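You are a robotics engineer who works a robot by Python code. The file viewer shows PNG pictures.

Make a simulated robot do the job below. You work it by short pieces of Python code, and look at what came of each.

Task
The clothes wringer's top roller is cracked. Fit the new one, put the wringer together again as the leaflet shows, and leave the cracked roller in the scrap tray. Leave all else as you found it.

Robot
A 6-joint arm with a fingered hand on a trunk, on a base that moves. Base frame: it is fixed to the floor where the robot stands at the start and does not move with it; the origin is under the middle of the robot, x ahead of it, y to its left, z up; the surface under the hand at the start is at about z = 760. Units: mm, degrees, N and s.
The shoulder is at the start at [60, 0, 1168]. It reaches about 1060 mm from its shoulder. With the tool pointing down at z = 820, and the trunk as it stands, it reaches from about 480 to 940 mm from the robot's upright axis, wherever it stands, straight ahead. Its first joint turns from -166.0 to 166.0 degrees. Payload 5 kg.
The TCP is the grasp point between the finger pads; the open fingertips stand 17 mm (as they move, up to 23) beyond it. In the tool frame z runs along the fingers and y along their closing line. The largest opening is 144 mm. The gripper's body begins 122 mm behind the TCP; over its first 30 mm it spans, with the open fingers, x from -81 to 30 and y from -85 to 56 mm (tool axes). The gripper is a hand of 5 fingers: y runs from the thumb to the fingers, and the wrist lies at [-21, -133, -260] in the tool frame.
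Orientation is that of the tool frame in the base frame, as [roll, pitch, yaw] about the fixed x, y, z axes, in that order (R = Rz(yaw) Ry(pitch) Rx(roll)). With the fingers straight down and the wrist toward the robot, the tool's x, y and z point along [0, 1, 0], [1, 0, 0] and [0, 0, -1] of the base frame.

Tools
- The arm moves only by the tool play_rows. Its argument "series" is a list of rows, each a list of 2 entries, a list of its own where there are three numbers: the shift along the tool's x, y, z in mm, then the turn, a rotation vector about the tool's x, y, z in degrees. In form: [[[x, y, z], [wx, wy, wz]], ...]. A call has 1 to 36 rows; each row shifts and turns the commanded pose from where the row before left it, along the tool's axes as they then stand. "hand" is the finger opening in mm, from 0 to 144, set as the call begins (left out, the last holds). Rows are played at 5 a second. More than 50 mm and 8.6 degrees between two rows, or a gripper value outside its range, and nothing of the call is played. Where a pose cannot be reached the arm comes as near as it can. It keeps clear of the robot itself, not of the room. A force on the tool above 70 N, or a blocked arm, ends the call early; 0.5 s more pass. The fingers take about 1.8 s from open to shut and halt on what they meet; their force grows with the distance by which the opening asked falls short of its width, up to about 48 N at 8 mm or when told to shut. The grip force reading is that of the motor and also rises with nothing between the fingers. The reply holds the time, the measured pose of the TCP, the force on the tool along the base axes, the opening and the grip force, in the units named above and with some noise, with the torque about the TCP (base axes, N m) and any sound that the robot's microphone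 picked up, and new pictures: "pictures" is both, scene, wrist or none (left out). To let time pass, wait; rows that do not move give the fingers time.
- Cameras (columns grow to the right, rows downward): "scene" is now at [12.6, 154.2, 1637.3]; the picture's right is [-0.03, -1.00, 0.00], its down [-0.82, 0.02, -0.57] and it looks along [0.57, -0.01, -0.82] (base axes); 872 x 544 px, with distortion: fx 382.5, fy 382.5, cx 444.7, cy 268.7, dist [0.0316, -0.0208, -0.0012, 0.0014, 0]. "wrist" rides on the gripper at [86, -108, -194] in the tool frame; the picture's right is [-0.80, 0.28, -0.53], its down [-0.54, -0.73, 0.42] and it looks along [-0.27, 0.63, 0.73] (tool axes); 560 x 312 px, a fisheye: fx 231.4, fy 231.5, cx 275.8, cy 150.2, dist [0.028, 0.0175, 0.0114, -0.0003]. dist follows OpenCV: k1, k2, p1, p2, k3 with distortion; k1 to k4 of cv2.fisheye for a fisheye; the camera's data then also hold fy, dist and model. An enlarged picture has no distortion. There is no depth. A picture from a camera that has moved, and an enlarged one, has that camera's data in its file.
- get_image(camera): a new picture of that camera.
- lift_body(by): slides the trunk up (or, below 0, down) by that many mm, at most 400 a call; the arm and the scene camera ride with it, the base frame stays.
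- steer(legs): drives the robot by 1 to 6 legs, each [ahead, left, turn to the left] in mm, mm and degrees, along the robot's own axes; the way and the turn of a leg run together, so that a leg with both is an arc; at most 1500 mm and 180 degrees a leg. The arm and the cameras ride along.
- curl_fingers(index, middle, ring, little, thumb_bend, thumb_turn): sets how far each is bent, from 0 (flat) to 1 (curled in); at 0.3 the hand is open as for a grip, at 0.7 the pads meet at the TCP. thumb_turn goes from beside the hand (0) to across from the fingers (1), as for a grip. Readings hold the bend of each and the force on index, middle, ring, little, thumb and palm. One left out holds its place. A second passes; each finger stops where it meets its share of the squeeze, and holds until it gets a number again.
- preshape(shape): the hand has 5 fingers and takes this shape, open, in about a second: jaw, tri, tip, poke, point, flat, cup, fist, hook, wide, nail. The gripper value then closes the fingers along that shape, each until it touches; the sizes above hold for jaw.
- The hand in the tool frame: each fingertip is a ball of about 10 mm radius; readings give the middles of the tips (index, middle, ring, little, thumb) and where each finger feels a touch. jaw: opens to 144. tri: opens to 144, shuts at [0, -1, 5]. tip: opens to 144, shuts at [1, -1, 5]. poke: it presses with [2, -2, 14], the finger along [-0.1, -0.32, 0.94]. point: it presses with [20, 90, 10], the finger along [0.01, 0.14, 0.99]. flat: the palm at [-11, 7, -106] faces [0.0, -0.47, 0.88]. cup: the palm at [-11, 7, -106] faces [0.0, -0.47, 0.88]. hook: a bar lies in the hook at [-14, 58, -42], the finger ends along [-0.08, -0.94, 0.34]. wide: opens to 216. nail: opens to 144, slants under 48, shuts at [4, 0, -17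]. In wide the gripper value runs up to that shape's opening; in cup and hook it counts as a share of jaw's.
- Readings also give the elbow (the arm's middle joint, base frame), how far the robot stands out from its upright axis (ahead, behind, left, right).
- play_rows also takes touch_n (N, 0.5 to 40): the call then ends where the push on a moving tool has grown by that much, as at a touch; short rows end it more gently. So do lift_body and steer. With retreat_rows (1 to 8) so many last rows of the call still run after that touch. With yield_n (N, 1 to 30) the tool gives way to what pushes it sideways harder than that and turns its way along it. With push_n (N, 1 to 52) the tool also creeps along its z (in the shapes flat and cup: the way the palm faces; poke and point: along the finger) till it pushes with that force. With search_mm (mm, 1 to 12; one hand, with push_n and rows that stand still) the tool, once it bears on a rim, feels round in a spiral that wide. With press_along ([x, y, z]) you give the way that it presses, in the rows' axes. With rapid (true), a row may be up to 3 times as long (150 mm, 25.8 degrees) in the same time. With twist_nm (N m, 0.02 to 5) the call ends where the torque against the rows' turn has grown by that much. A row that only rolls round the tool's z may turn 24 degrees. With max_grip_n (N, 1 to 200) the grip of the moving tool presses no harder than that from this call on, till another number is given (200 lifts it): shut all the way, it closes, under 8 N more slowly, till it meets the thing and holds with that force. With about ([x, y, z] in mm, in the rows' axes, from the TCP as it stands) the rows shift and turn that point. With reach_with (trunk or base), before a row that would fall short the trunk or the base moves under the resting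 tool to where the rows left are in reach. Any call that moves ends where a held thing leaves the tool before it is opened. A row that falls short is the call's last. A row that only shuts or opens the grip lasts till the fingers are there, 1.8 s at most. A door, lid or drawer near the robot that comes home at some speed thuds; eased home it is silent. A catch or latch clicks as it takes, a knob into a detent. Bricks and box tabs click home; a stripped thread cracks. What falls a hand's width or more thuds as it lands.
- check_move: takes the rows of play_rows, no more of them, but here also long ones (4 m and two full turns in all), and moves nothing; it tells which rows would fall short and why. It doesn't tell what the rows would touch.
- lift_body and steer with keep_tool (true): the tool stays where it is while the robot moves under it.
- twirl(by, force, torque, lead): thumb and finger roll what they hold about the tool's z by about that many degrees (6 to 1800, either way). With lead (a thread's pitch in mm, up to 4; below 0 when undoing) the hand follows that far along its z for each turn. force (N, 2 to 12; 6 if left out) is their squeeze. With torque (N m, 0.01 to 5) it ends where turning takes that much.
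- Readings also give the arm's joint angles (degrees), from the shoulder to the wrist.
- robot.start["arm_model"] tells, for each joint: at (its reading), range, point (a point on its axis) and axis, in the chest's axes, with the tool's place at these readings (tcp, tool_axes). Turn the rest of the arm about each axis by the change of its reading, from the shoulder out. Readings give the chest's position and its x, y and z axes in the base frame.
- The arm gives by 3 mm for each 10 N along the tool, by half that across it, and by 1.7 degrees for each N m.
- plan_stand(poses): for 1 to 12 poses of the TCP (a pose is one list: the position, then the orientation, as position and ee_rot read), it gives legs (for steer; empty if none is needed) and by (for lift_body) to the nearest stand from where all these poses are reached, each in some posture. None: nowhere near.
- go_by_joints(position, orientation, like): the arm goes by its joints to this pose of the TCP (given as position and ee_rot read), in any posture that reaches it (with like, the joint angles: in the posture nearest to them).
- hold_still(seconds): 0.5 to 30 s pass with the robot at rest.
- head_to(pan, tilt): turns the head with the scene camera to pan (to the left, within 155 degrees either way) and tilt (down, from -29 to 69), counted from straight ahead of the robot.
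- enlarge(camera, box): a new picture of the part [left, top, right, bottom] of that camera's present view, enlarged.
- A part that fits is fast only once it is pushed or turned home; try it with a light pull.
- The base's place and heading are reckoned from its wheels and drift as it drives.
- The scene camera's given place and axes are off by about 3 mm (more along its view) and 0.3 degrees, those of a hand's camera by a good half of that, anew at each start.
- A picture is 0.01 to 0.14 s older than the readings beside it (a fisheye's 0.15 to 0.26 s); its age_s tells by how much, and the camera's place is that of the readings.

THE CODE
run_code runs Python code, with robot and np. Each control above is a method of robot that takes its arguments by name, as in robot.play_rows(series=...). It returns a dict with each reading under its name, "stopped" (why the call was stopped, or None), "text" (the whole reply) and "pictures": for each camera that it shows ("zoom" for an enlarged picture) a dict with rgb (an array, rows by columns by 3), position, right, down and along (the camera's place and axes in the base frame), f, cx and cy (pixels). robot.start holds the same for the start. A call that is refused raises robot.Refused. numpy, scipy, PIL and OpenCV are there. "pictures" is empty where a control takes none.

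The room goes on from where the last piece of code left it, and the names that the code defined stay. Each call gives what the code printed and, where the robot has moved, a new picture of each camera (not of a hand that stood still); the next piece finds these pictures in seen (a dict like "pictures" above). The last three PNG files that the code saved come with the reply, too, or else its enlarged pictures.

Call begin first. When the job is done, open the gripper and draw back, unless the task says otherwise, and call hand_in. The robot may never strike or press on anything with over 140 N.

Request:
begin()

```text
The code runs in /workdir/runs/start0.
time: 0.0
position: [504.3, -139.2, 1130.2]
ee_rot: [-180.0, -0.1, 90.1]
wrist_force: [-0.5, 0.3, 1.1]
wrist_torque: [0.01, 0.0, 0.0]
opening: 143.8
grip_force: 0.0
shape: jaw
bend: [0.3, 0.3, 0.3, 0.3, 0.3, 0.97]
finger forces: [0.0, 0.0, 0.1, 0.0, 0.1, 0.0]
fingertips: [[9.2, 80.9, 4.9], [-16.8, 82.0, 6.2], [-39.2, 83.6, 0.5], [-60.8, 79.9, -26.1], [0.2, -83.3, 3.4]]
joint angles: [27.1, -12.9, 0.0, 126.8, 17.4, 41.3, -56.4]
elbow: [23.2, 17.5, 1522.9]
trunk travel left (down, up): [-577.0, 13.0]
robot x, y, heading: [-2.2, 0.4, 0.1]
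stands out: [613.0, 319.0, 319.0, 319.0]
chest position: [0.6, 0.3, 1167.0]
chest axes: [[1.0, 0.0, -0.0004], [0.0, 1.0, -0.0001], [0.0004, 0.0001, 1.0]]
head pan, tilt: [-1.5, 55.1]
at 0 s; pictures: scene, wrist
```

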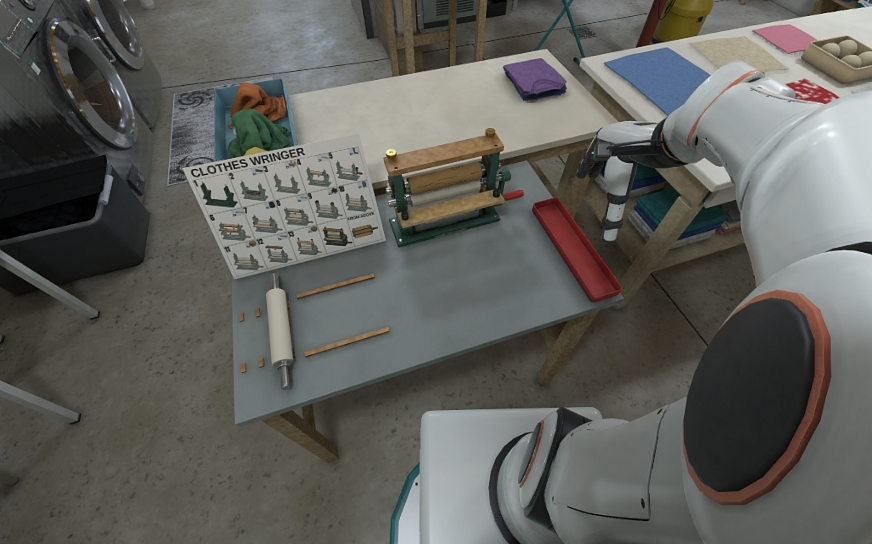

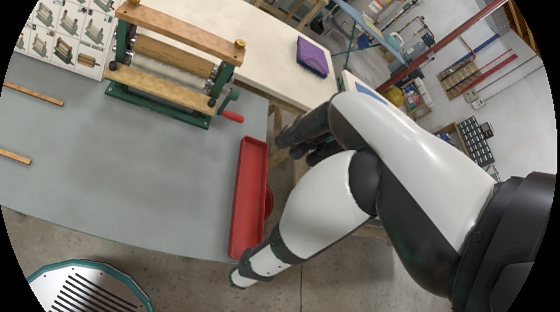

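```python
from PIL import Image
import cv2
print(robot.start.keys())
print(robot.start['arm_model'])
r=robot.enlarge(camera='scene', box=[180,130,390,285])
z=r['pictures']['zoom']; print(z['rgb'].shape, {k:v for k,v in z.items() if k!='rgb'})
Image.fromarray(z['rgb']).save('a.png')
r=robot.enlarge(camera='scene', box=[370,115,540,255])
Image.fromarray(r['pictures']['zoom']['rgb']).save('b.png')
r=robot.enlarge(camera='scene', box=[220,260,410,410])
Image.fromarray(r['pictures']['zoom']['rgb']).save('c.png')
```

```text
dict_keys(['stopped', 'text', 'time', 'position', 'ee_rot', 'wrist_force', 'wrist_torque', 'opening', 'grip_force', 'shape', 'bend', 'finger forces', 'fingertips', 'joint angles', 'elbow', 'trunk travel left (down, up)', 'robot x, y, heading', 'stands out', 'chest position', 'chest axes', 'head pan, tilt', 'pictures', 'arm_model'])
{'at': [27.1, -12.95, 0.0, 126.82, 17.4, 41.34, -56.38], 'range': [[-164.0, 164.0], [-84.0, 118.0], [0.0, 0.0], [2.0, 147.0], [-164.0, 164.0], [-164.0, 164.0], [-172.0, 172.0]], 'point': [[59.6, -0.1, -171.4], [59.6, -0.1, 0.3], [38.3, 10.7, 103.7], [22.8, 18.6, 353.8], [143.8, -43.3, 336.5], [370.9, -159.5, 223.6], [413.1, -159.5, 167.8]], 'axis': [[0.0004, 0.0001, -1.0], [0.4555, 0.8902, 0.0003], [0.0, 0.0, 0.0], [0.4555, 0.8902, 0.0003], [0.8142, -0.4165, -0.4044], [0.8769, 0.4795, 0.0348], [0.6021, 0.0, -0.7984]], 'slides': [False, False, False, False, False, False, False], 'tcp': [504.4, -138.2, -36.5], 'tool_axes': [[0.0, 1.0, 0.0], [1.0, 0.0, 0.0004], [0.0004, 0.0, -1.0]]}
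(545, 872, 3) {'position': array([  12.6,  154.2, 1637.3]), 'right': array([-2.540e-02, -9.997e-01,  1.000e-04]), 'down': array([-0.8198,  0.0208, -0.5722]), 'along': array([ 0.572 , -0.0146, -0.8201]), 'f': 1350.4, 'cx': 996.0, 'cy': 487.1, 'age_s': 0.043}
at 0 s; pictures: a.png, b.png, c.png
```

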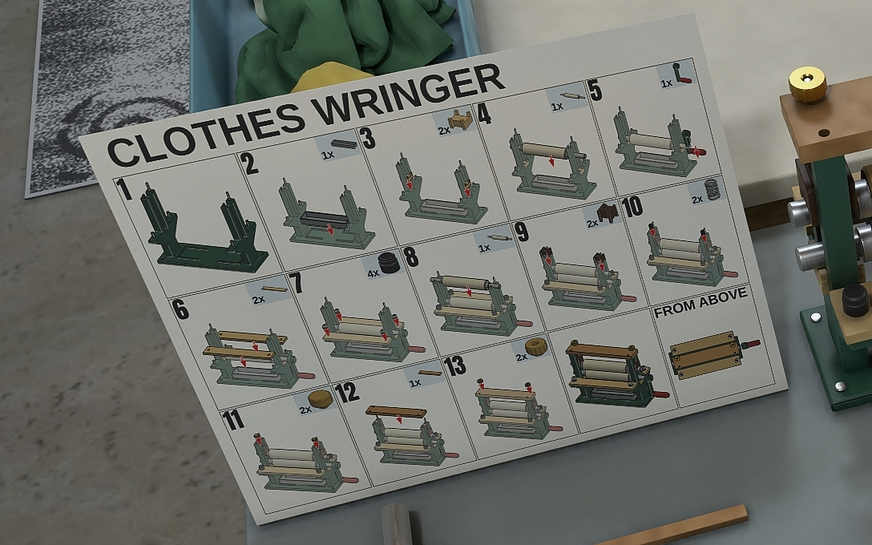

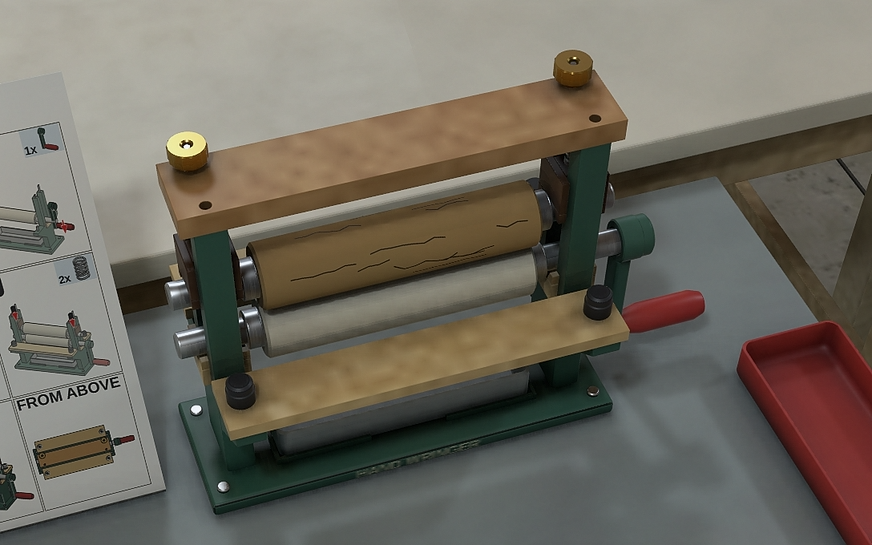

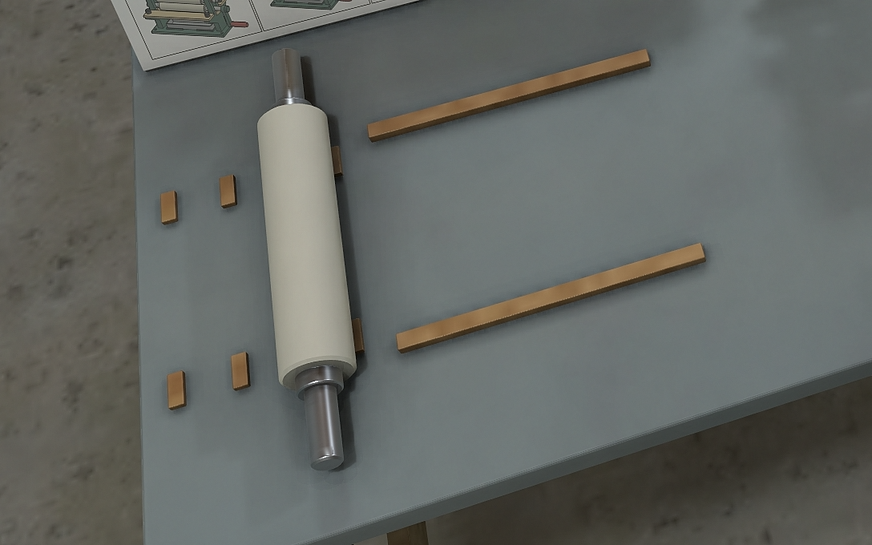

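```python
def zoom(box,name,cam='scene'):
    r=robot.enlarge(camera=cam, box=box)
    z=r['pictures']['zoom']
    Image.fromarray(z['rgb']).save(name)
    return z
zoom([245,180,345,243],'a.png')
zoom([300,168,385,240],'b.png')
zoom([215,220,325,280],'c.png')
```

```text
at 0 s; pictures: a.png, b.png, c.png
```

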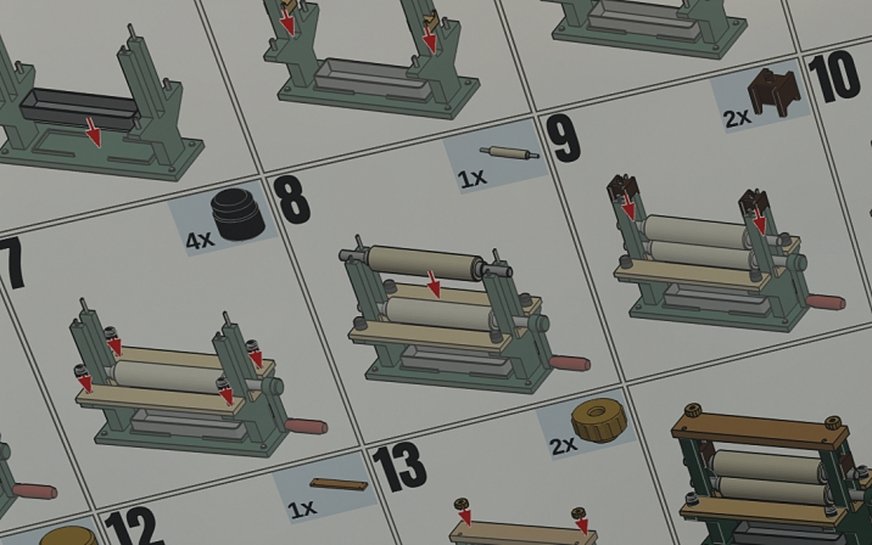

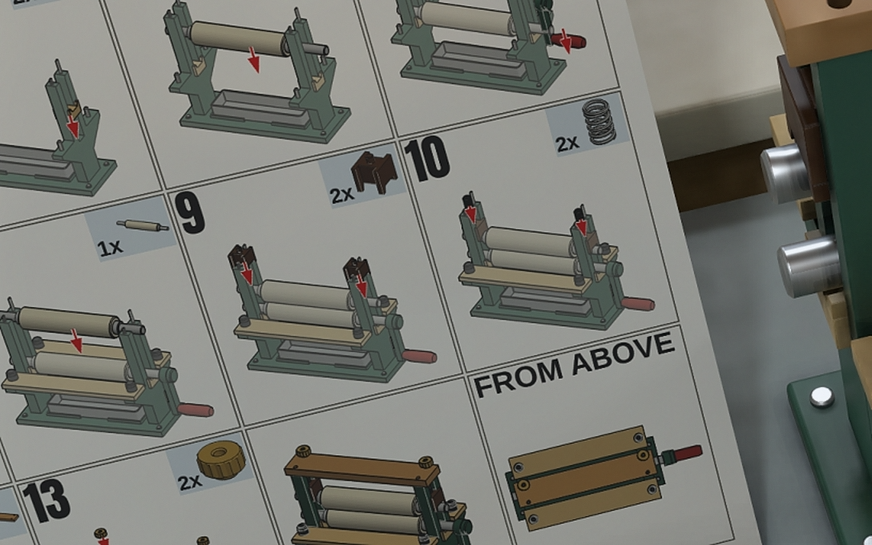

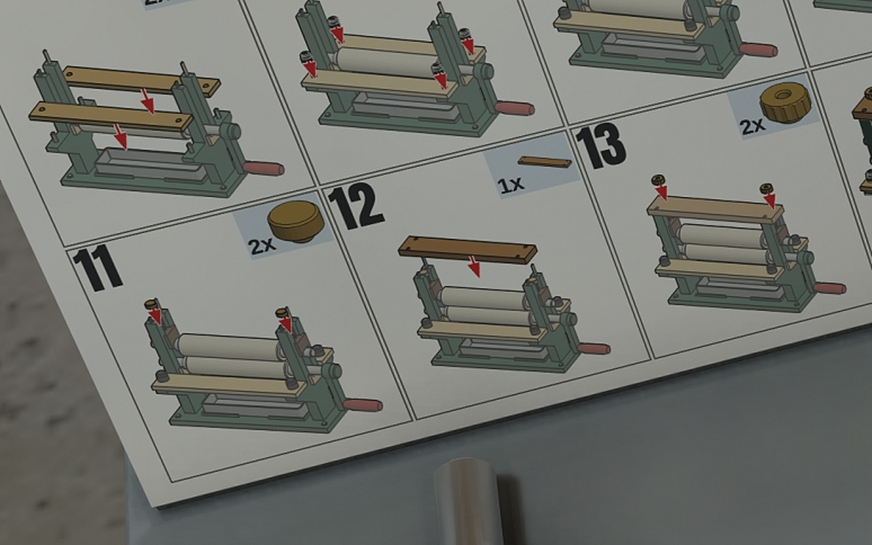

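```python
from scipy.spatial.transform import Rotation as Rot
np.set_printoptions(precision=2,suppress=True,linewidth=160)
def ray(p,u,v):
    f=p['f']; fy=p.get('fy',f)
    K=np.array([[f,0,p['cx']],[0,fy,p['cy']],[0,0,1.]])
    pt=np.array([[[u,v]]],float)
    if p.get('dist') is not None:
        d=np.array(p['dist'],float)
        if len(d)==4: x,y=cv2.fisheye.undistortPoints(pt,K,d)[0,0]
        else: x,y=cv2.undistortPoints(pt,K,d)[0,0]
    else:
        x,y=(u-p['cx'])/f,(v-p['cy'])/fy
    d=np.array(p['right'])*x+np.array(p['down'])*y+np.array(p['along'])
    return np.array(p['position'],float),d/np.linalg.norm(d)
def onz(p,u,v,z):
    o,d=ray(p,u,v); return o+d*(z-o[2])/d[2]
def proj(p,P):
    P=np.atleast_2d(np.array(P,float))-np.array(p['position'])
    c=np.stack([P@np.array(p['right']),P@np.array(p['down']),P@np.array(p['along'])],1)
    f=p['f']; fy=p.get('fy',f)
    K=np.array([[f,0,p['cx']],[0,fy,p['cy']],[0,0,1.]])
    if p.get('dist') is not None:
        d=np.array(p['dist'],float)
        if len(d)==4: return cv2.fisheye.projectPoints(c[:,None,:].copy(),np.zeros(3),np.zeros(3),K,d)[0][:,0]
        return cv2.projectPoints(c,np.zeros(3),np.zeros(3),K,d)[0][:,0]
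    return np.stack([f*c[:,0]/c[:,2]+p['cx'],fy*c[:,1]/c[:,2]+p['cy']],1)
def tri(*obs):
    A=np.zeros((3,3));b=np.zeros(3);rs=[]
    for p,u,v in obs:
        o,d=ray(p,u,v);M=np.eye(3)-np.outer(d,d);A+=M;b+=M@o;rs.append((o,M))
    X=np.linalg.solve(A,b)
    return X,[round(float(np.linalg.norm(M@(X-o))),1) for o,M in rs]
S0=robot.start['pictures']['scene'];W0=robot.start['pictures']['wrist']
print({k:v for k,v in S0.items() if k!='rgb'});print({k:v for k,v in W0.items() if k!='rgb'})
for n,(u,v) in dict(tFL=(236,423),tFR=(623,296),tBR=(527,161),bFL=(398,246),bFR=(500,220),tray1=(532,205),tray2=(556,198),tray3=(621,290),tray4=(592,302),rol1=(276,275),rol2=(286,389),s1=(297,297),s2=(374,277),s3=(305,356),s4=(389,330),lf1=(234,280),lf2=(385,240)).items():
    print(n,onz(S0,u,v,760))
print(tri((S0,391,153),(W0,134,1)))
print(tri((S0,490,132),(W0,240,44)))
print(tri((S0,500,220),(W0,207,129)))
print(tri((S0,374,276),(W0,64,103)))
print(tri((S0,389,329),(W0,31,162)))
```

```text
{'position': array([  12.6,  154.2, 1637.3]), 'right': array([-0.03, -1.  ,  0.  ]), 'down': array([-0.82,  0.02, -0.57]), 'along': array([ 0.57, -0.01, -0.82]), 'f': 382.5, 'cx': 444.7, 'cy': 268.7, 'fy': 382.5, 'dist': array([ 0.03, -0.02, -0.  ,  0.  ,  0.  ]), 'model': 'radial', 'age_s': 0.043}
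{'position': array([ 395.9,  -51.6, 1325.1]), 'right': array([ 0.28, -0.8 ,  0.53]), 'down': array([-0.73, -0.54, -0.42]), 'along': array([ 0.63, -0.27, -0.73]), 'f': 231.4, 'cx': 275.8, 'cy': 150.2, 'fy': 231.5, 'dist': array([ 0.03,  0.02,  0.01, -0.  ]), 'model': 'fisheye', 'age_s': 0.21}
tFL [227.51 602.   760.  ]
tFR [ 524.18 -330.5   760.  ]
tBR [1071.15 -157.33  760.  ]
bFL [708.61 272.71 760.  ]
bFR [801.97 -35.32 760.  ]
tray1 [ 862.13 -142.6   760.  ]
tray2 [ 890.48 -223.53  760.  ]
tray3 [ 542.82 -330.63  760.  ]
tray4 [ 508.  -244.8  760. ]
rol1 [614.83 603.76 760.  ]
rol2 [298.52 509.7  760.  ]
s1 [542.74 532.59 760.  ]
s2 [601.52 333.96 760.  ]
s3 [376.87 481.17 760.  ]
s4 [440.15 283.4  760.  ]
lf1 [601.07 713.62 760.  ]
lf2 [732.07 312.01 760.  ]
(array([ 788.4 ,  266.97, 1020.22]), [4.8, 4.8])
(array([ 869.61,   15.38, 1019.78]), [2.6, 2.6])
(array([789.38, -32.64, 773.35]), [0.5, 0.5])
(array([608.95, 335.64, 755.05]), [0.7, 0.7])
(array([443.  , 283.06, 757.57]), [1.3, 1.3])
at 0 s; pictures: none, as the robot has not moved
```

```python
last={'r':robot.start}
def upd(r):
    last['r']=r; return r
def pose(r=None):
    r=r or last['r']
    return np.array(r['position'],float),Rot.from_euler('xyz',r['ee_rot'],degrees=True)
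def rows_to(P0,R0,P1,R1,step=40,astep=7):
    P0=np.array(P0,float);P1=np.array(P1,float)
    rv=(R0.inv()*R1).as_rotvec()
    n=int(max(1,np.ceil(np.linalg.norm(P1-P0)/step),np.ceil(np.degrees(np.linalg.norm(rv))/astep)))
    rows=[];R=R0
    for i in range(n):
        rows.append([[float(x) for x in R.inv().apply((P1-P0)/n)],[float(x) for x in np.degrees(rv/n)]])
        R=R*Rot.from_rotvec(rv/n)
    return rows
Z=[[0,0,0],[0,0,0]]
def brief(r):
    print('t',r['time'],'pos',r['position'],'rot',r['ee_rot'],'F',r['wrist_force'],'T',r['wrist_torque'],'open',r['opening'],'grip',r['grip_force'],'ff',r['finger forces'],'STOP:' ,r['stopped'])
def play(rows,quiet=False,**kw):
    r=upd(robot.play_rows(series=rows,**kw))
    if not quiet: brief(r)
    return r
for s in ['tip','nail','tri','jaw']:
    r=upd(robot.preshape(shape=s))
    print(s,r['fingertips'],r['bend'],r['opening'])
r=upd(robot.preshape(shape='tip'))
r=play([Z]*3,hand=30)
print(r['text'])
zoom([560,100,700,260],'a.png')
```

```text
tip [[-0.1, 76.0, 6.6], [-12.8, -5.6, -59.7], [-35.1, -10.0, -77.3], [-51.7, -12.8, -80.3], [0.2, -83.3, 3.4]] [0.32, 0.9, 0.94, 0.93, 0.31, 0.97] 140.0
nail [[-0.1, 76.0, 6.6], [-12.3, -4.6, -66.7], [-34.6, -11.0, -79.0], [-51.8, -12.6, -87.2], [0.2, -83.3, 3.4]] [0.32, 0.93, 0.95, 0.96, 0.32, 0.97] 140.0
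tri [[11.9, 80.2, 5.5], [-13.3, 77.9, 6.5], [-34.6, -11.0, -79.0], [-51.8, -12.6, -87.2], [0.2, -83.3, 3.4]] [0.31, 0.32, 0.95, 0.96, 0.32, 0.97] 141.2
jaw [[8.9, 80.6, 4.8], [-15.0, 82.0, 6.3], [-39.0, 74.5, 1.7], [-61.8, 68.9, -20.7], [0.2, -83.3, 3.4]] [0.3, 0.3, 0.35, 0.39, 0.3, 0.97] 143.8
t 7.1 pos [504.5, -139.2, 1129.9] rot [-180.0, -0.1, 90.1] F [-0.1, 0.8, -0.3] T [0.02, 0.0, -0.02] open 27.3 grip 0.1 ff [0.1, 0.0, 0.0, 0.0, 0.0, 0.0] STOP: None
time: 7.1
position: [504.5, -139.2, 1129.9]
ee_rot: [-180.0, -0.1, 90.1]
wrist_force: [-0.1, 0.8, -0.3]
mean force: [-0.02, -0.12, 0.06]
wrist_torque: [0.02, 0.0, -0.02]
opening: 27.3
grip_force: 0.1
shape: tip
bend: [0.62, 0.93, 0.95, 0.96, 0.62, 1.0]
finger forces: [0.1, 0.0, 0.0, 0.0, 0.0, 0.0]
fingertips: [[1.2, 24.1, 6.3], [-12.2, -4.9, -66.8], [-36.4, -10.3, -78.9], [-51.1, -12.0, -87.8], [-0.4, -25.7, 3.6]]
joint angles: [27.1, -12.9, 0.0, 126.8, 17.4, 41.3, -56.3]
elbow: [23.8, 19.8, 1521.3]
joints allow a turn about the tool's z of: [10.0, -100.0]
trunk travel left (down, up): [-577.0, 13.0]
robot x, y, heading: [-2.2, 0.4, 0.1]
stands out: [567.0, 319.0, 319.0, 319.0]
chest position: [0.6, 0.3, 1167.0]
chest axes: [[1.0, 0.0, -0.0004], [0.0, 1.0, -0.0001], [0.0004, 0.0001, 1.0]]
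head pan, tilt: [-1.5, 55.1]
at 7 s; pictures: scene, wrist, a.png
```

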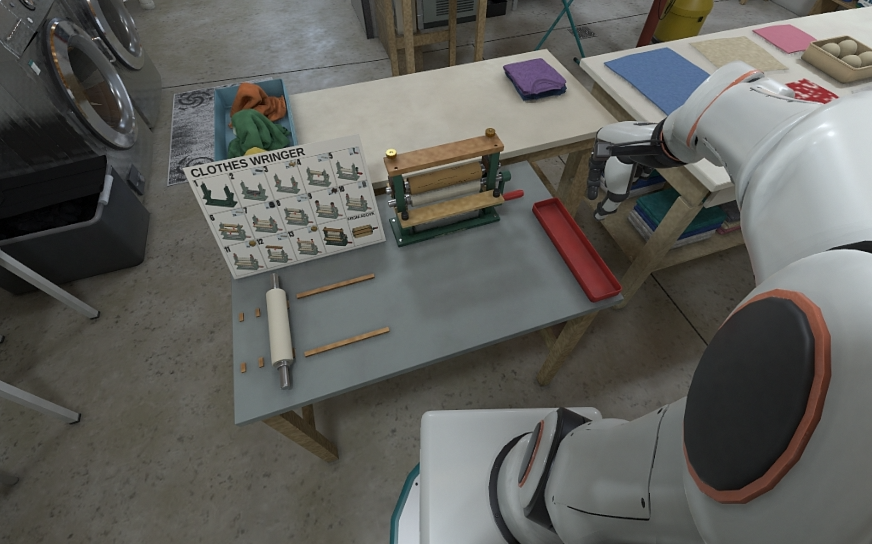

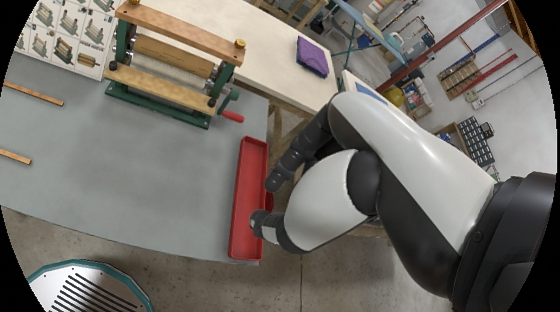

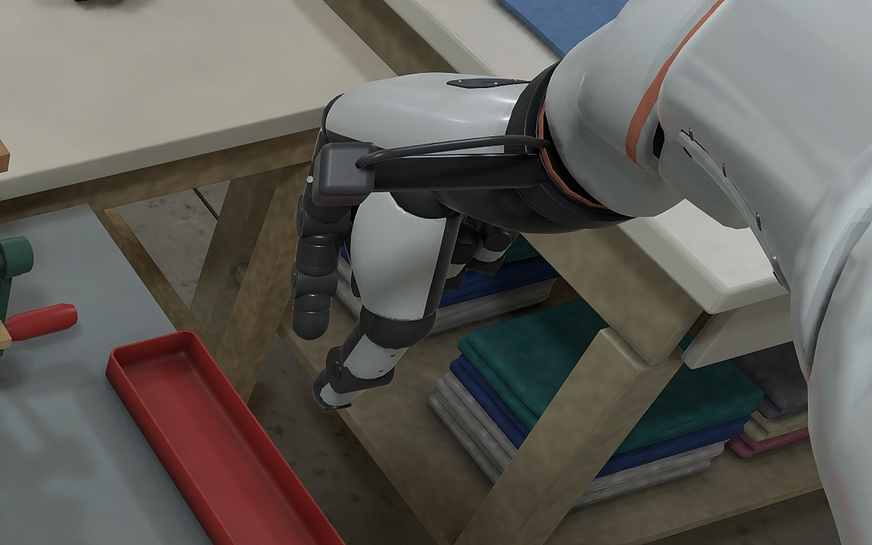

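```python
def Rdown(yaw): return Rot.from_euler('xyz',[180,0,yaw],degrees=True)
def chk(P1,R1):
    P0,R0=pose()
    rv=np.degrees((R0.inv()*R1).as_rotvec())
    r=robot.check_move(series=[[[float(x) for x in R0.inv().apply(np.array(P1)-P0)],[float(x) for x in rv]]])
    return r['text']
for P,y in [((790,267,1030),107),((870,15,1030),107),((790,267,1130),107),((870,15,1130),107),((790,267,1030),17),((870,15,1030),17),((790,267,1030),197),((870,15,1030),197),((455,555,790),17),((455,555,790),197),((700,-240,800),17),((700,-240,800),197),((490,410,790),107)]:
    print(P,y,chk(P,Rdown(y)))
```

```text
(790, 267, 1030) 107 every row is in reach
fingertips at the last pose, as now bent (base frame): [[814.0, 275.0, 1024.0], [790.0, 255.0, 1097.0], [792.0, 230.0, 1109.0], [794.0, 215.0, 1118.0], [766.0, 260.0, 1026.0]]
(870, 15, 1030) 107 every row is in reach
fingertips at the last pose, as now bent (base frame): [[893.0, 23.0, 1025.0], [869.0, 2.0, 1098.0], [872.0, -22.0, 1110.0], [874.0, -37.0, 1119.0], [846.0, 8.0, 1027.0]]
(790, 267, 1130) 107 every row is in reach
fingertips at the last pose, as now bent (base frame): [[814.0, 275.0, 1124.0], [790.0, 255.0, 1197.0], [792.0, 230.0, 1209.0], [794.0, 215.0, 1218.0], [766.0, 260.0, 1126.0]]
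(870, 15, 1130) 107 every row is in reach
fingertips at the last pose, as now bent (base frame): [[893.0, 23.0, 1125.0], [869.0, 3.0, 1198.0], [872.0, -22.0, 1210.0], [874.0, -37.0, 1219.0], [846.0, 8.0, 1127.0]]
(790, 267, 1030) 17 would fall short: row 1 (row 1: the arm is stretched; short by 15.0 mm and 2.0 degrees; no clear posture reaches the last pose from here; it does with the base 100.0 mm ahead and 0.0 to the left; it does with the tool turned by [26.0, -14.0, 0.0] degrees about the base axes; with reach_with the robot looks for a place from which the rows are in reach)
fingertips at the last pose, as now bent (base frame): [[799.0, 245.0, 1024.0], [778.0, 269.0, 1097.0], [754.0, 267.0, 1109.0], [739.0, 264.0, 1118.0], [783.0, 292.0, 1026.0]]
(870, 15, 1030) 17 would fall short: row 1 (row 1: the arm is stretched; short by 4.0 mm and 1.0 degrees; no clear posture reaches the last pose from here; it does with the base 100.0 mm ahead and 0.0 to the left; it does with the tool turned by [4.0, -14.0, 0.0] degrees about the base axes; with reach_with the robot looks for a place from which the rows are in reach)
fingertips at the last pose, as now bent (base frame): [[879.0, -7.0, 1025.0], [858.0, 17.0, 1098.0], [833.0, 15.0, 1110.0], [818.0, 12.0, 1119.0], [863.0, 40.0, 1026.0]]
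(790, 267, 1030) 197 would fall short: row 1 (row 1: the arm is stretched; short by 40.0 mm and 8.0 degrees; no clear posture reaches the last pose from here; it does with the base 200.0 mm ahead and 0.0 to the left; it does with the tool turned by [9.0, -29.0, 0.0] degrees about the base axes; with reach_with the robot looks for a place from which the rows are in reach)
fingertips at the last pose, as now bent (base frame): [[783.0, 290.0, 1024.0], [804.0, 266.0, 1097.0], [828.0, 268.0, 1109.0], [843.0, 271.0, 1118.0], [799.0, 242.0, 1026.0]]
(870, 15, 1030) 197 would fall short: row 1 (row 1: the arm is stretched; short by 88.0 mm and 23.0 degrees; no clear posture reaches the last pose from here; it does with the base 200.0 mm ahead and 0.0 to the left; with reach_with the robot looks for a place from which the rows are in reach)
fingertips at the last pose, as now bent (base frame): [[863.0, 38.0, 1024.0], [884.0, 14.0, 1098.0], [908.0, 16.0, 1110.0], [923.0, 19.0, 1119.0], [878.0, -10.0, 1027.0]]
(455, 555, 790) 17 every row is in reach
fingertips at the last pose, as now bent (base frame): [[464.0, 533.0, 784.0], [444.0, 557.0, 857.0], [419.0, 555.0, 869.0], [404.0, 552.0, 878.0], [449.0, 580.0, 786.0]]
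(455, 555, 790) 197 every row is in reach
fingertips at the last pose, as now bent (base frame): [[449.0, 578.0, 784.0], [469.0, 554.0, 857.0], [494.0, 557.0, 869.0], [509.0, 559.0, 878.0], [464.0, 531.0, 786.0]]
(700, -240, 800) 17 every row is in reach
fingertips at the last pose, as now bent (base frame): [[708.0, -263.0, 795.0], [687.0, -238.0, 868.0], [663.0, -241.0, 880.0], [648.0, -243.0, 889.0], [693.0, -215.0, 797.0]]
(700, -240, 800) 197 would fall short: row 1 (row 1: joint 6 at its end (1 is at the shoulder); short by 24.0 mm and 7.0 degrees; no clear posture reaches the last pose from here; it does with the base 100.0 mm ahead and 0.0 to the left; it does with the tool turned by [-29.0, -9.0, 0.0] degrees about the base axes; with reach_with the robot looks for a place from which the rows are in reach)
fingertips at the last pose, as now bent (base frame): [[692.0, -217.0, 795.0], [713.0, -241.0, 868.0], [737.0, -239.0, 880.0], [752.0, -236.0, 889.0], [708.0, -265.0, 797.0]]
(490, 410, 790) 107 every row is in reach
fingertips at the last pose, as now bent (base frame): [[514.0, 418.0, 784.0], [490.0, 398.0, 857.0], [492.0, 373.0, 869.0], [495.0, 358.0, 878.0], [466.0, 403.0, 786.0]]
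at 7 s; pictures: scene, wrist
```

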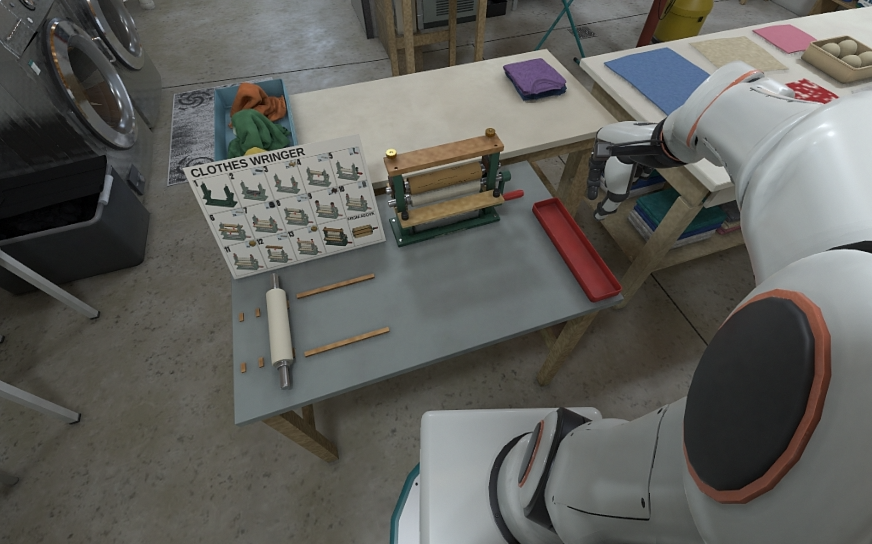

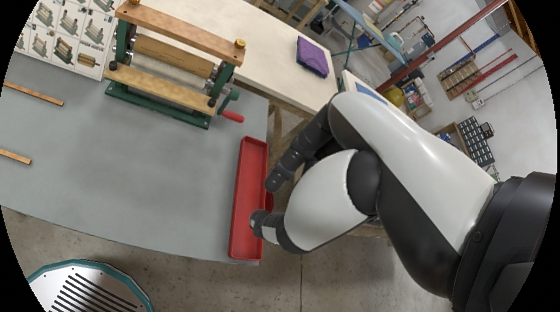

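```python
def goto(P1,R1=None,step=40,astep=7,tail=1,quiet=False,**kw):
    P0,R0=pose()
    if R1 is None: R1=R0
    rows=rows_to(P0,R0,P1,R1,step,astep)+[Z]*tail
    r=None
    while rows:
        r=play(rows[:36],quiet=True,**kw); rows=rows[36:]
        if r['stopped']: break
    if not quiet: brief(r)
    return r
def wz(P,half,name,cam='wrist',p=None):
    p=p or robot.get_image(camera=cam)['pictures'][cam]
    u,v=proj(p,P)[0]
    H,W=p['rgb'].shape[:2]
    hw=half; hh=half*H/W
    u=min(max(u,hw),W-hw); v=min(max(v,hh),H-hh)
    return zoom([int(round(u-hw)),int(round(v-hh)),int(round(u+hw)),int(round(v+hh))],name,cam)
r=goto((680,100,1130),Rdown(107),hand=60)
r=goto((740,60,1080),Rdown(107),tail=3)
A1=wz((790,267,1000),70,'a.png')
A2=wz((870,15,1000),70,'b.png')
print({k:v for k,v in A1.items() if k!='rgb'},A1['rgb'].shape)
```

```text
t 10.0 pos [681.2, 100.5, 1131.6] rot [-179.9, 0.1, 106.6] F [-0.3, -0.8, 0.3] T [-0.01, 0.0, -0.02] open 57.7 grip 0.0 ff [0.1, 0.0, 0.0, 0.1, 0.0, 0.1] STOP: None
t 11.3 pos [738.7, 59.6, 1079.6] rot [-180.0, 0.0, 107.3] F [0.6, 0.2, 0.3] T [0.02, 0.0, -0.04] open 57.7 grip 0.1 ff [0.1, 0.0, 0.1, 0.1, 0.0, 0.0] STOP: None
{'position': array([ 610.5,  110.3, 1273.6]), 'right': array([ 0.51, -0.68,  0.53]), 'down': array([-0.53, -0.73, -0.42]), 'along': array([ 0.68, -0.07, -0.73]), 'f': 666.6, 'cx': 672.9, 'cy': 510.8, 'age_s': 0.204} (560, 560, 3)
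at 11 s; pictures: scene, wrist, a.png, b.png
```

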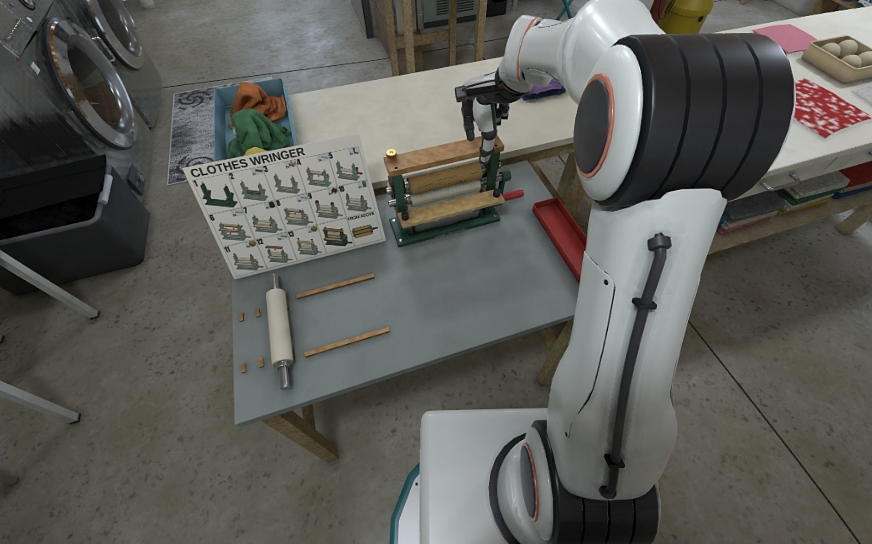

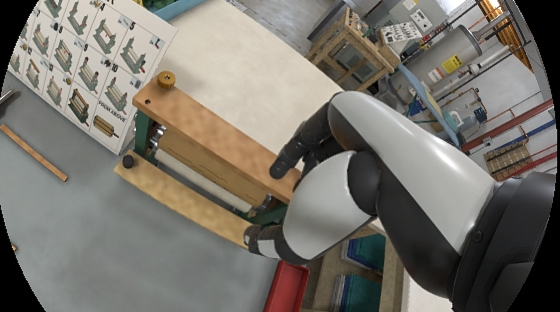

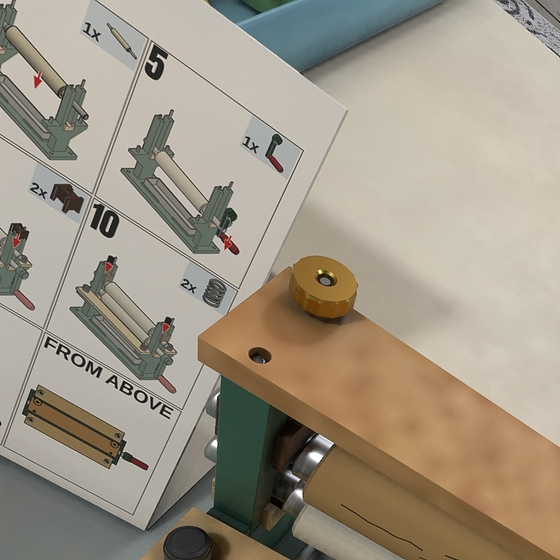

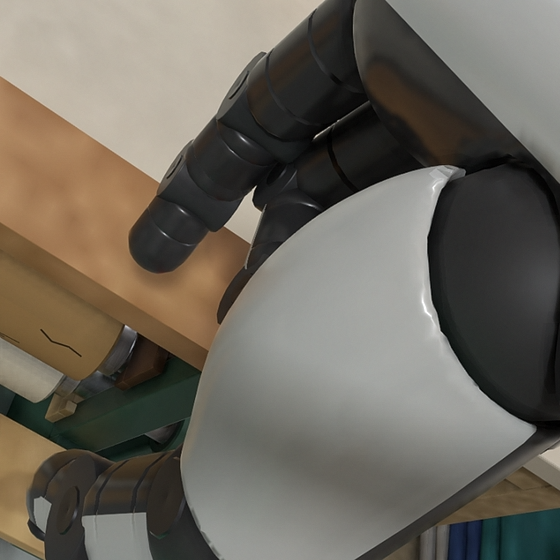

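```python
zoom([60,40,120,100],'a.png','wrist')
zoom([85,70,145,130],'b.png','wrist')
zoom([10,25,80,95],'c.png','wrist')
```

```text
at 11 s; pictures: a.png, b.png, c.png
```

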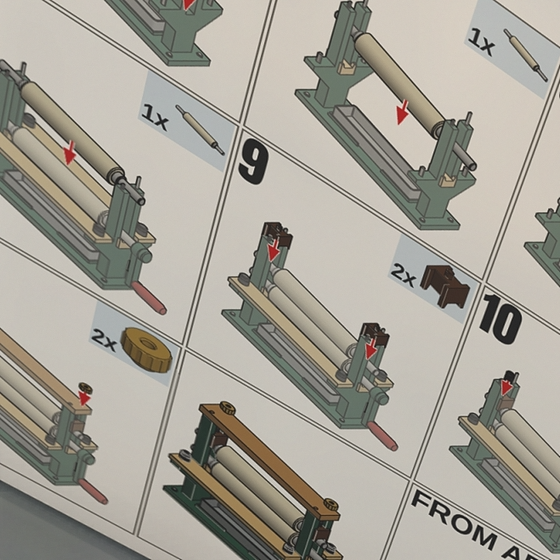

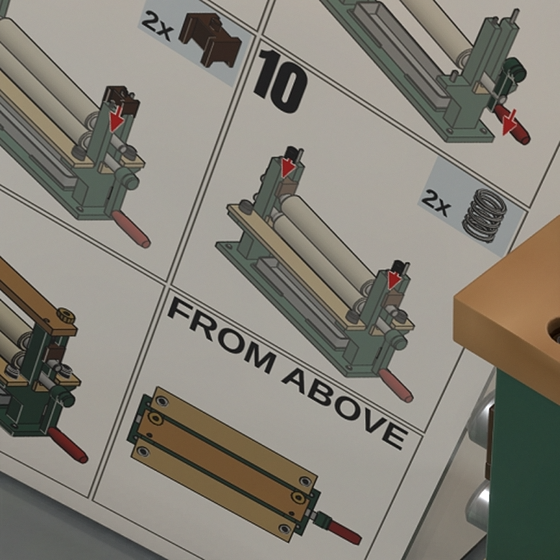

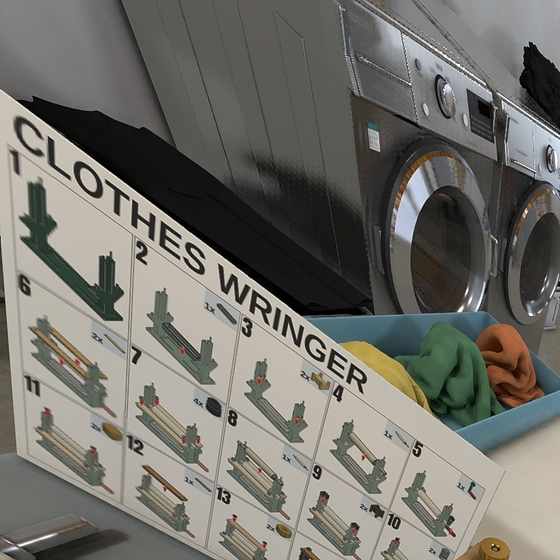

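```python
AM=robot.start['arm_model']
idx=[0,1,3,4,5,6]
q0=np.array(AM['at'])[idx]; rng=np.array(AM['range'])[idx]; pts=np.array(AM['point'])[idx]; axs=np.array(AM['axis'])[idx]
axs=axs/np.linalg.norm(axs,axis=1)[:,None]
def fk(q,allpts=False):
    R=np.eye(3);t=np.zeros(3);out=[]
    for i in range(6):
        out.append(R@pts[i]+t)
        Ri=Rot.from_rotvec(axs[i]*np.radians(q[i]-q0[i])).as_matrix()
        ti=pts[i]-Ri@pts[i]
        t=R@ti+t;R=R@Ri
    P=R@np.array(AM['tcp'])+t; Rm=R@np.array(AM['tool_axes']).T
    return (P,Rm,out) if allpts else (P,Rm)
from scipy.optimize import least_squares
def ik(P,Rt,base=(0,0,0),zc=1167,qi=None):
    Rb=Rot.from_euler('z',base[2],degrees=True)
    Pc=Rb.inv().apply(np.array(P,float)-[base[0],base[1],zc]); Rc=(Rb.inv()*Rt)
    def res(q):
        p,R=fk(q)
        return np.r_[p-Pc,200*(Rot.from_matrix(R)*Rc.inv()).as_rotvec()]
    qi=np.array(last['r']['joint angles'])[idx] if qi is None else qi
    s=least_squares(res,np.clip(qi,rng[:,0]+.1,rng[:,1]-.1),bounds=(rng[:,0],rng[:,1]))
    return s.x,np.linalg.norm(s.fun)
q=np.array(last['r']['joint angles'])[idx]
print(q,fk(q)[0]+last['r']['chest position'],last['r']['position'])
print('legs',onz(S0,335,460,0),onz(S0,543,384,0),'box',onz(S0,423,413,970),onz(S0,600,409,970))
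for base in [(0,0,0),(100,0,17),(140,-30,17)]:
    print(base)
    for P,y in [((790,267,1030),107),((870,15,1030),107),((770,260,960),17),((850,10,960),17),((770,260,1080),17),((850,10,1080),17),((770,260,960),197),((850,10,960),197),((770,260,1080),197),((850,10,1080),197),((455,555,790),17),((455,555,790),197),((700,-240,800),17),((700,-240,800),197),((490,410,790),107),((600,100,790),17),((600,100,790),197)]:
        q,e=ik(P,Rdown(y),base); print('  ',P,y,q.round(0),round(e,1))
```

```text
[  0.1  22.1  93.2  11.8  35.4 -41.2] [ 739.09   60.46 1080.07] [738.7, 59.6, 1079.6]
legs [266.66 570.89   0.  ] [ 539.69 -281.45    0.  ] box [183.37 186.4  970.  ] [ 183.3 -111.4  970. ]
(0, 0, 0)
   (790, 267, 1030) 107 [-19.  39.  75. -11.  34.  -5.] 0.0
   (870, 15, 1030) 107 [  4.  48.  60.   8.  45. -44.] 0.0
   (770, 260, 960) 17 [-30.  69.  32. -71. 108.  72.] 0.0
   (850, 10, 960) 17 [-10.  64.  40. -64.  89.  68.] 0.0
   (770, 260, 1080) 17 [-30.  71.  12. -84. 130.  49.] 3.4
   (850, 10, 1080) 17 [-10.  63.  25. -70. 105.  51.] 0.0
   (770, 260, 960) 197 [ -10.   80.   12.    1.  111. -133.] 9.0
   (850, 10, 960) 197 [   8.   79.   12.   -2.  112. -150.] 51.9
   (770, 260, 1080) 197 [ -10.   71.   12.   -2.  118. -132.] 19.1
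   (850, 10, 1080) 197 [   8.   71.   12.   -5.  119. -149.] 62.1
   (455, 555, 790) 17 [-64.  86.  23. -67. 122.  97.] 0.0
   (455, 555, 790) 197 [ -44.   58.   79.   45.   46. -120.] 0.0
   (700, -240, 800) 17 [ 12.  52.  89. -73.  43. 101.] 0.0
   (700, -240, 800) 197 [  27.   86.   22.  -13.  115. -172.] 20.7
   (490, 410, 790) 107 [-49.  41. 114.  72. -23. -33.] 0.0
   (600, 100, 790) 17 [-25.  47. 102. -67.  58. 122.] 0.0
   (600, 100, 790) 197 [   2.   54.   86.   21.   71. -156.] 0.0
(100, 0, 17)
   (790, 267, 1030) 107 [ -3.  24.  98. -12.  24.   2.] 0.0
   (870, 15, 1030) 107 [ 23.  31.  87.  19.  35. -52.] 0.0
   (770, 260, 960) 17 [-16.  47.  72. -64.  91.  93.] 0.0
   (850, 10, 960) 17 [  7.  43.  77. -63.  73.  85.] 0.0
   (770, 260, 1080) 17 [-16.  40.  66. -69. 105.  79.] 0.0
   (850, 10, 1080) 17 [  7.  36.  72. -64.  85.  71.] 0.0
   (770, 260, 960) 197 [   7.   50.   66.   13.   87. -137.] 0.0
   (850, 10, 960) 197 [  27.   74.   22.  -11.  125. -159.] 0.0
   (770, 260, 1080) 197 [   7.   44.   59.    6.  101. -134.] 0.0
   (850, 10, 1080) 197 [  27.   71.   12.  -20.  142. -164.] 8.8
   (455, 555, 790) 17 [-53.  69.  57. -54. 104. 118.] 0.0
   (455, 555, 790) 197 [ -32.   49.   98.   62.   38. -130.] 0.0
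   (700, -240, 800) 17 [ 33.  43. 108. -88.  36. 119.] 0.0
   (700, -240, 800) 197 [  48.   67.   58.   -8.   98. -172.] 19.8
   (490, 410, 790) 107 [-41.  36. 127.  70. -30. -17.] 0.0
   (600, 100, 790) 17 [-11.  39. 120. -70.  53. 136.] 0.0
   (600, 100, 790) 197 [  21.   44.  107.   28.   62. -163.] 0.0
(140, -30, 17)
   (790, 267, 1030) 107 [ -8.  20. 104. -20.  23.  14.] 0.0
   (870, 15, 1030) 107 [ 20.  25.  97.  21.  30. -50.] 0.0
   (770, 260, 960) 17 [-20.  44.  76. -63.  92.  97.] 0.0
   (850, 10, 960) 17 [  3.  38.  86. -63.  72.  90.] 0.0
   (770, 260, 1080) 17 [-20.  37.  70. -68. 106.  83.] 0.0
   (850, 10, 1080) 17 [  3.  31.  80. -64.  85.  76.] 0.0
   (770, 260, 960) 197 [   4.   44.   76.   17.   81. -135.] 0.0
   (850, 10, 960) 197 [  25.   58.   52.   -1.  107. -155.] 0.0
   (770, 260, 1080) 197 [   4.   38.   70.   10.   94. -131.] 0.0
   (850, 10, 1080) 197 [  25.   53.   43.   -9.  123. -157.] 0.0
   (455, 555, 790) 17 [-57.  73.  50. -54. 109. 117.] 0.0
   (455, 555, 790) 197 [ -38.   49.   98.   66.   34. -128.] 0.0
   (700, -240, 800) 17 [ 30.  39. 117. -94.  36. 128.] 0.0
   (700, -240, 800) 197 [  47.   60.   72.   -4.   90. -172.] 16.1
   (490, 410, 790) 107 [-48.  36. 126.  80. -32. -20.] 0.0
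   (600, 100, 790) 17 [-17.  37. 124. -67.  53. 140.] 0.0
   (600, 100, 790) 197 [  18.   41.  115.   34.   57. -165.] 0.0
at 11 s; pictures: none, as the robot has not moved
```

```python
r=goto((560,-60,1140),Rdown(90))
r=upd(robot.steer(legs=[[0,0,17],[105,-35,0]]))
print(r['text'])
```

```text
t 13.2 pos [560.7, -57.9, 1139.7] rot [180.0, -0.2, 90.0] F [1.0, -0.4, -0.1] T [-0.01, 0.02, -0.02] open 57.9 grip 0.1 ff [0.0, 0.0, 0.0, 0.1, 0.0, 0.1] STOP: None
time: 15.7
position: [664.3, 108.9, 1140.1]
ee_rot: [-179.9, 0.0, 107.4]
wrist_force: [0.3, -0.7, -0.8]
wrist_torque: [-0.01, -0.02, -0.01]
opening: 57.9
grip_force: 0.0
shape: tip
bend: [0.53, 0.93, 0.95, 0.96, 0.55, 1.0]
finger forces: [0.0, 0.0, 0.0, 0.0, 0.1, 0.1]
fingertips: [[-0.4, 39.8, 6.0], [-12.2, -4.9, -66.8], [-36.4, -10.3, -78.9], [-51.1, -12.0, -87.8], [-0.4, -40.7, 4.2]]
joint angles: [12.5, -9.2, 0.0, 122.1, 4.9, 36.8, -31.8]
elbow: [149.0, 15.7, 1523.0]
trunk travel left (down, up): [-577.0, 13.0]
robot x, y, heading: [107.3, 0.8, 17.4]
stands out: [633.0, 319.0, 319.0, 319.0]
chest position: [110.0, -1.8, 1166.7]
chest axes: [[0.9545, 0.2983, -0.0007], [-0.2983, 0.9545, -0.0002], [0.0006, 0.0004, 1.0]]
head pan, tilt: [-1.5, 55.1]
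at 16 s; pictures: scene, wrist
```

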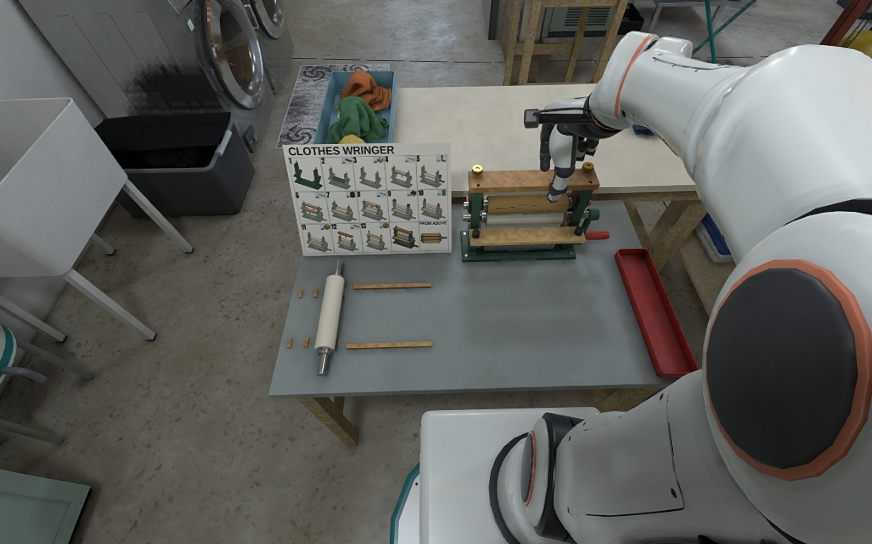

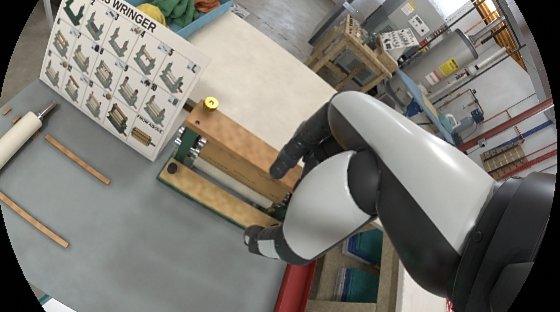

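```python
BASE=(110,-1.8,17.4)
r=goto((790,-90,1090),Rdown(107),tail=4)
S1=zoom([450,150,620,270],'a.png')
V1L=wz((790,267,1000),40,'b.png')
V1R=wz((865,15,1000),45,'c.png')
```

```text
t 18.5 pos [788.4, -88.9, 1087.6] rot [180.0, -0.1, 107.2] F [-0.2, -0.8, 0.2] T [0.0, -0.01, 0.02] open 57.9 grip 0.2 ff [0.0, 0.0, 0.0, 0.0, 0.0, 0.0] STOP: None
at 19 s; pictures: scene, wrist, a.png, b.png, c.png
```

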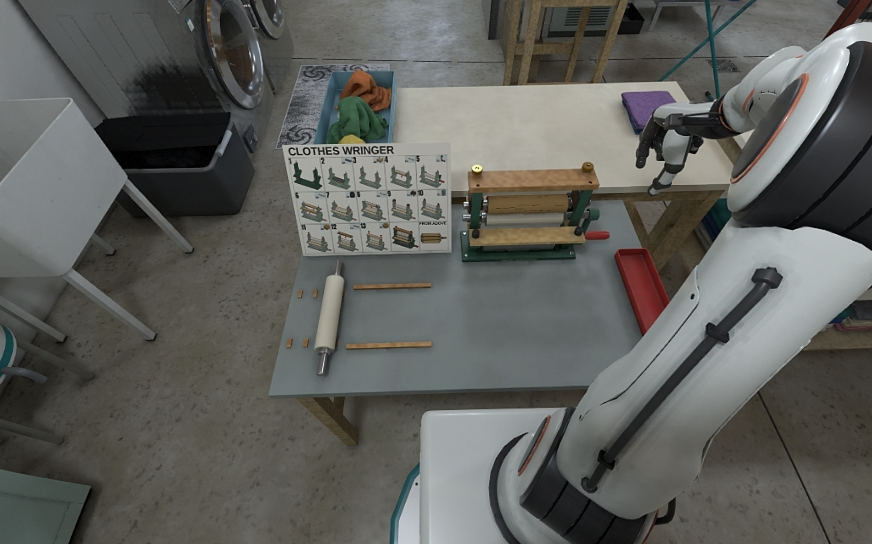

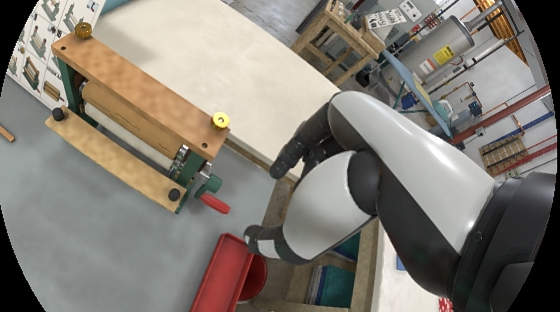

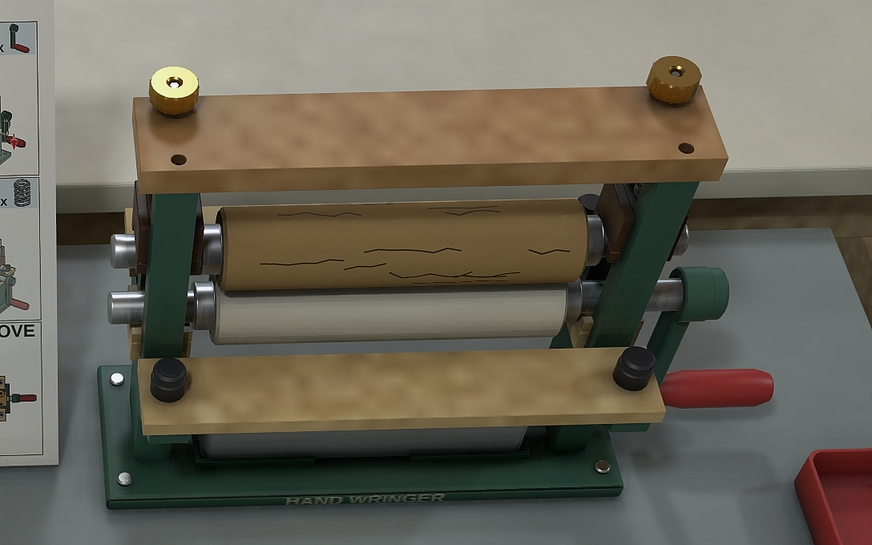

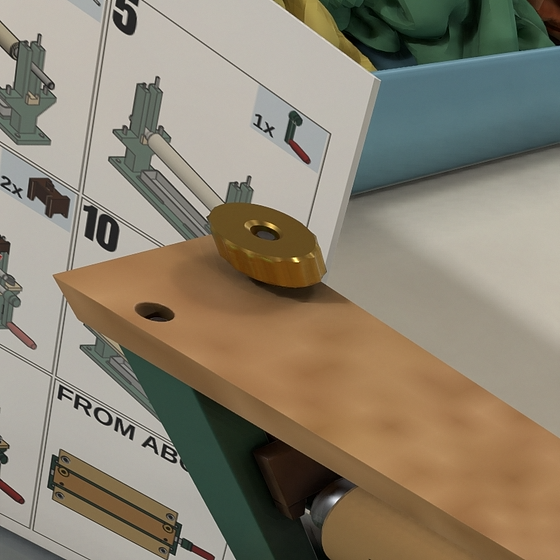

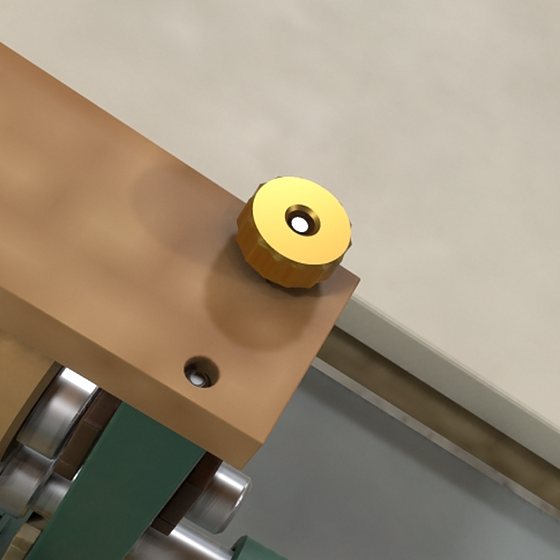

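```python
def sim(P1,R1,n=10,P0=None,R0=None,qi=None,show=True):
    if P0 is None: P0,R0=pose()
    q=np.array(last['r']['joint angles'])[idx] if qi is None else qi
    rv=(R0.inv()*R1).as_rotvec(); out=[]
    zc=last['r']['chest position'][2]
    for i in range(1,n+1):
        q,e=ik(P0+(np.array(P1)-P0)*i/n,R0*Rot.from_rotvec(rv*i/n),BASE,zc,q); out.append(np.r_[q,e])
    if show: print(np.array(out).round(0))
    return q
def fine(P1,R1=None,tol=0.5,n=3,**kw):
    for i in range(n):
        P0,R0=pose()
        Rt=R0 if R1 is None else R1
        if i and np.linalg.norm(np.array(P1)-P0)<tol and np.degrees((R0.inv()*Rt).magnitude())<0.3: break
        r=goto(P1,Rt,tail=3,quiet=True,**kw)
        if r['stopped']: break
    brief(last['r']); return last['r']
sim((830,-30,1080),Rdown(170))
print(chk((830,-30,1080),Rdown(170)))
```

```text
[[  36.   19.   96.   25.   49.  -78.    0.]
 [  36.   21.   93.   25.   54.  -86.    0.]
 [  36.   24.   90.   24.   59.  -92.    0.]
 [  36.   26.   87.   23.   64.  -99.    0.]
 [  36.   29.   83.   21.   70. -105.    0.]
 [  35.   32.   79.   19.   75. -110.    0.]
 [  35.   35.   74.   16.   81. -116.    0.]
 [  34.   38.   69.   13.   87. -121.    0.]
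 [  34.   41.   64.   10.   93. -127.    0.]
 [  33.   45.   58.    6.  100. -133.    0.]]
every row is in reach
fingertips at the last pose, as now bent (base frame): [[837.0, 8.0, 1074.0], [841.0, -38.0, 1147.0], [864.0, -47.0, 1159.0], [878.0, -52.0, 1168.0], [823.0, -71.0, 1076.0]]
at 19 s; pictures: scene, wrist
```

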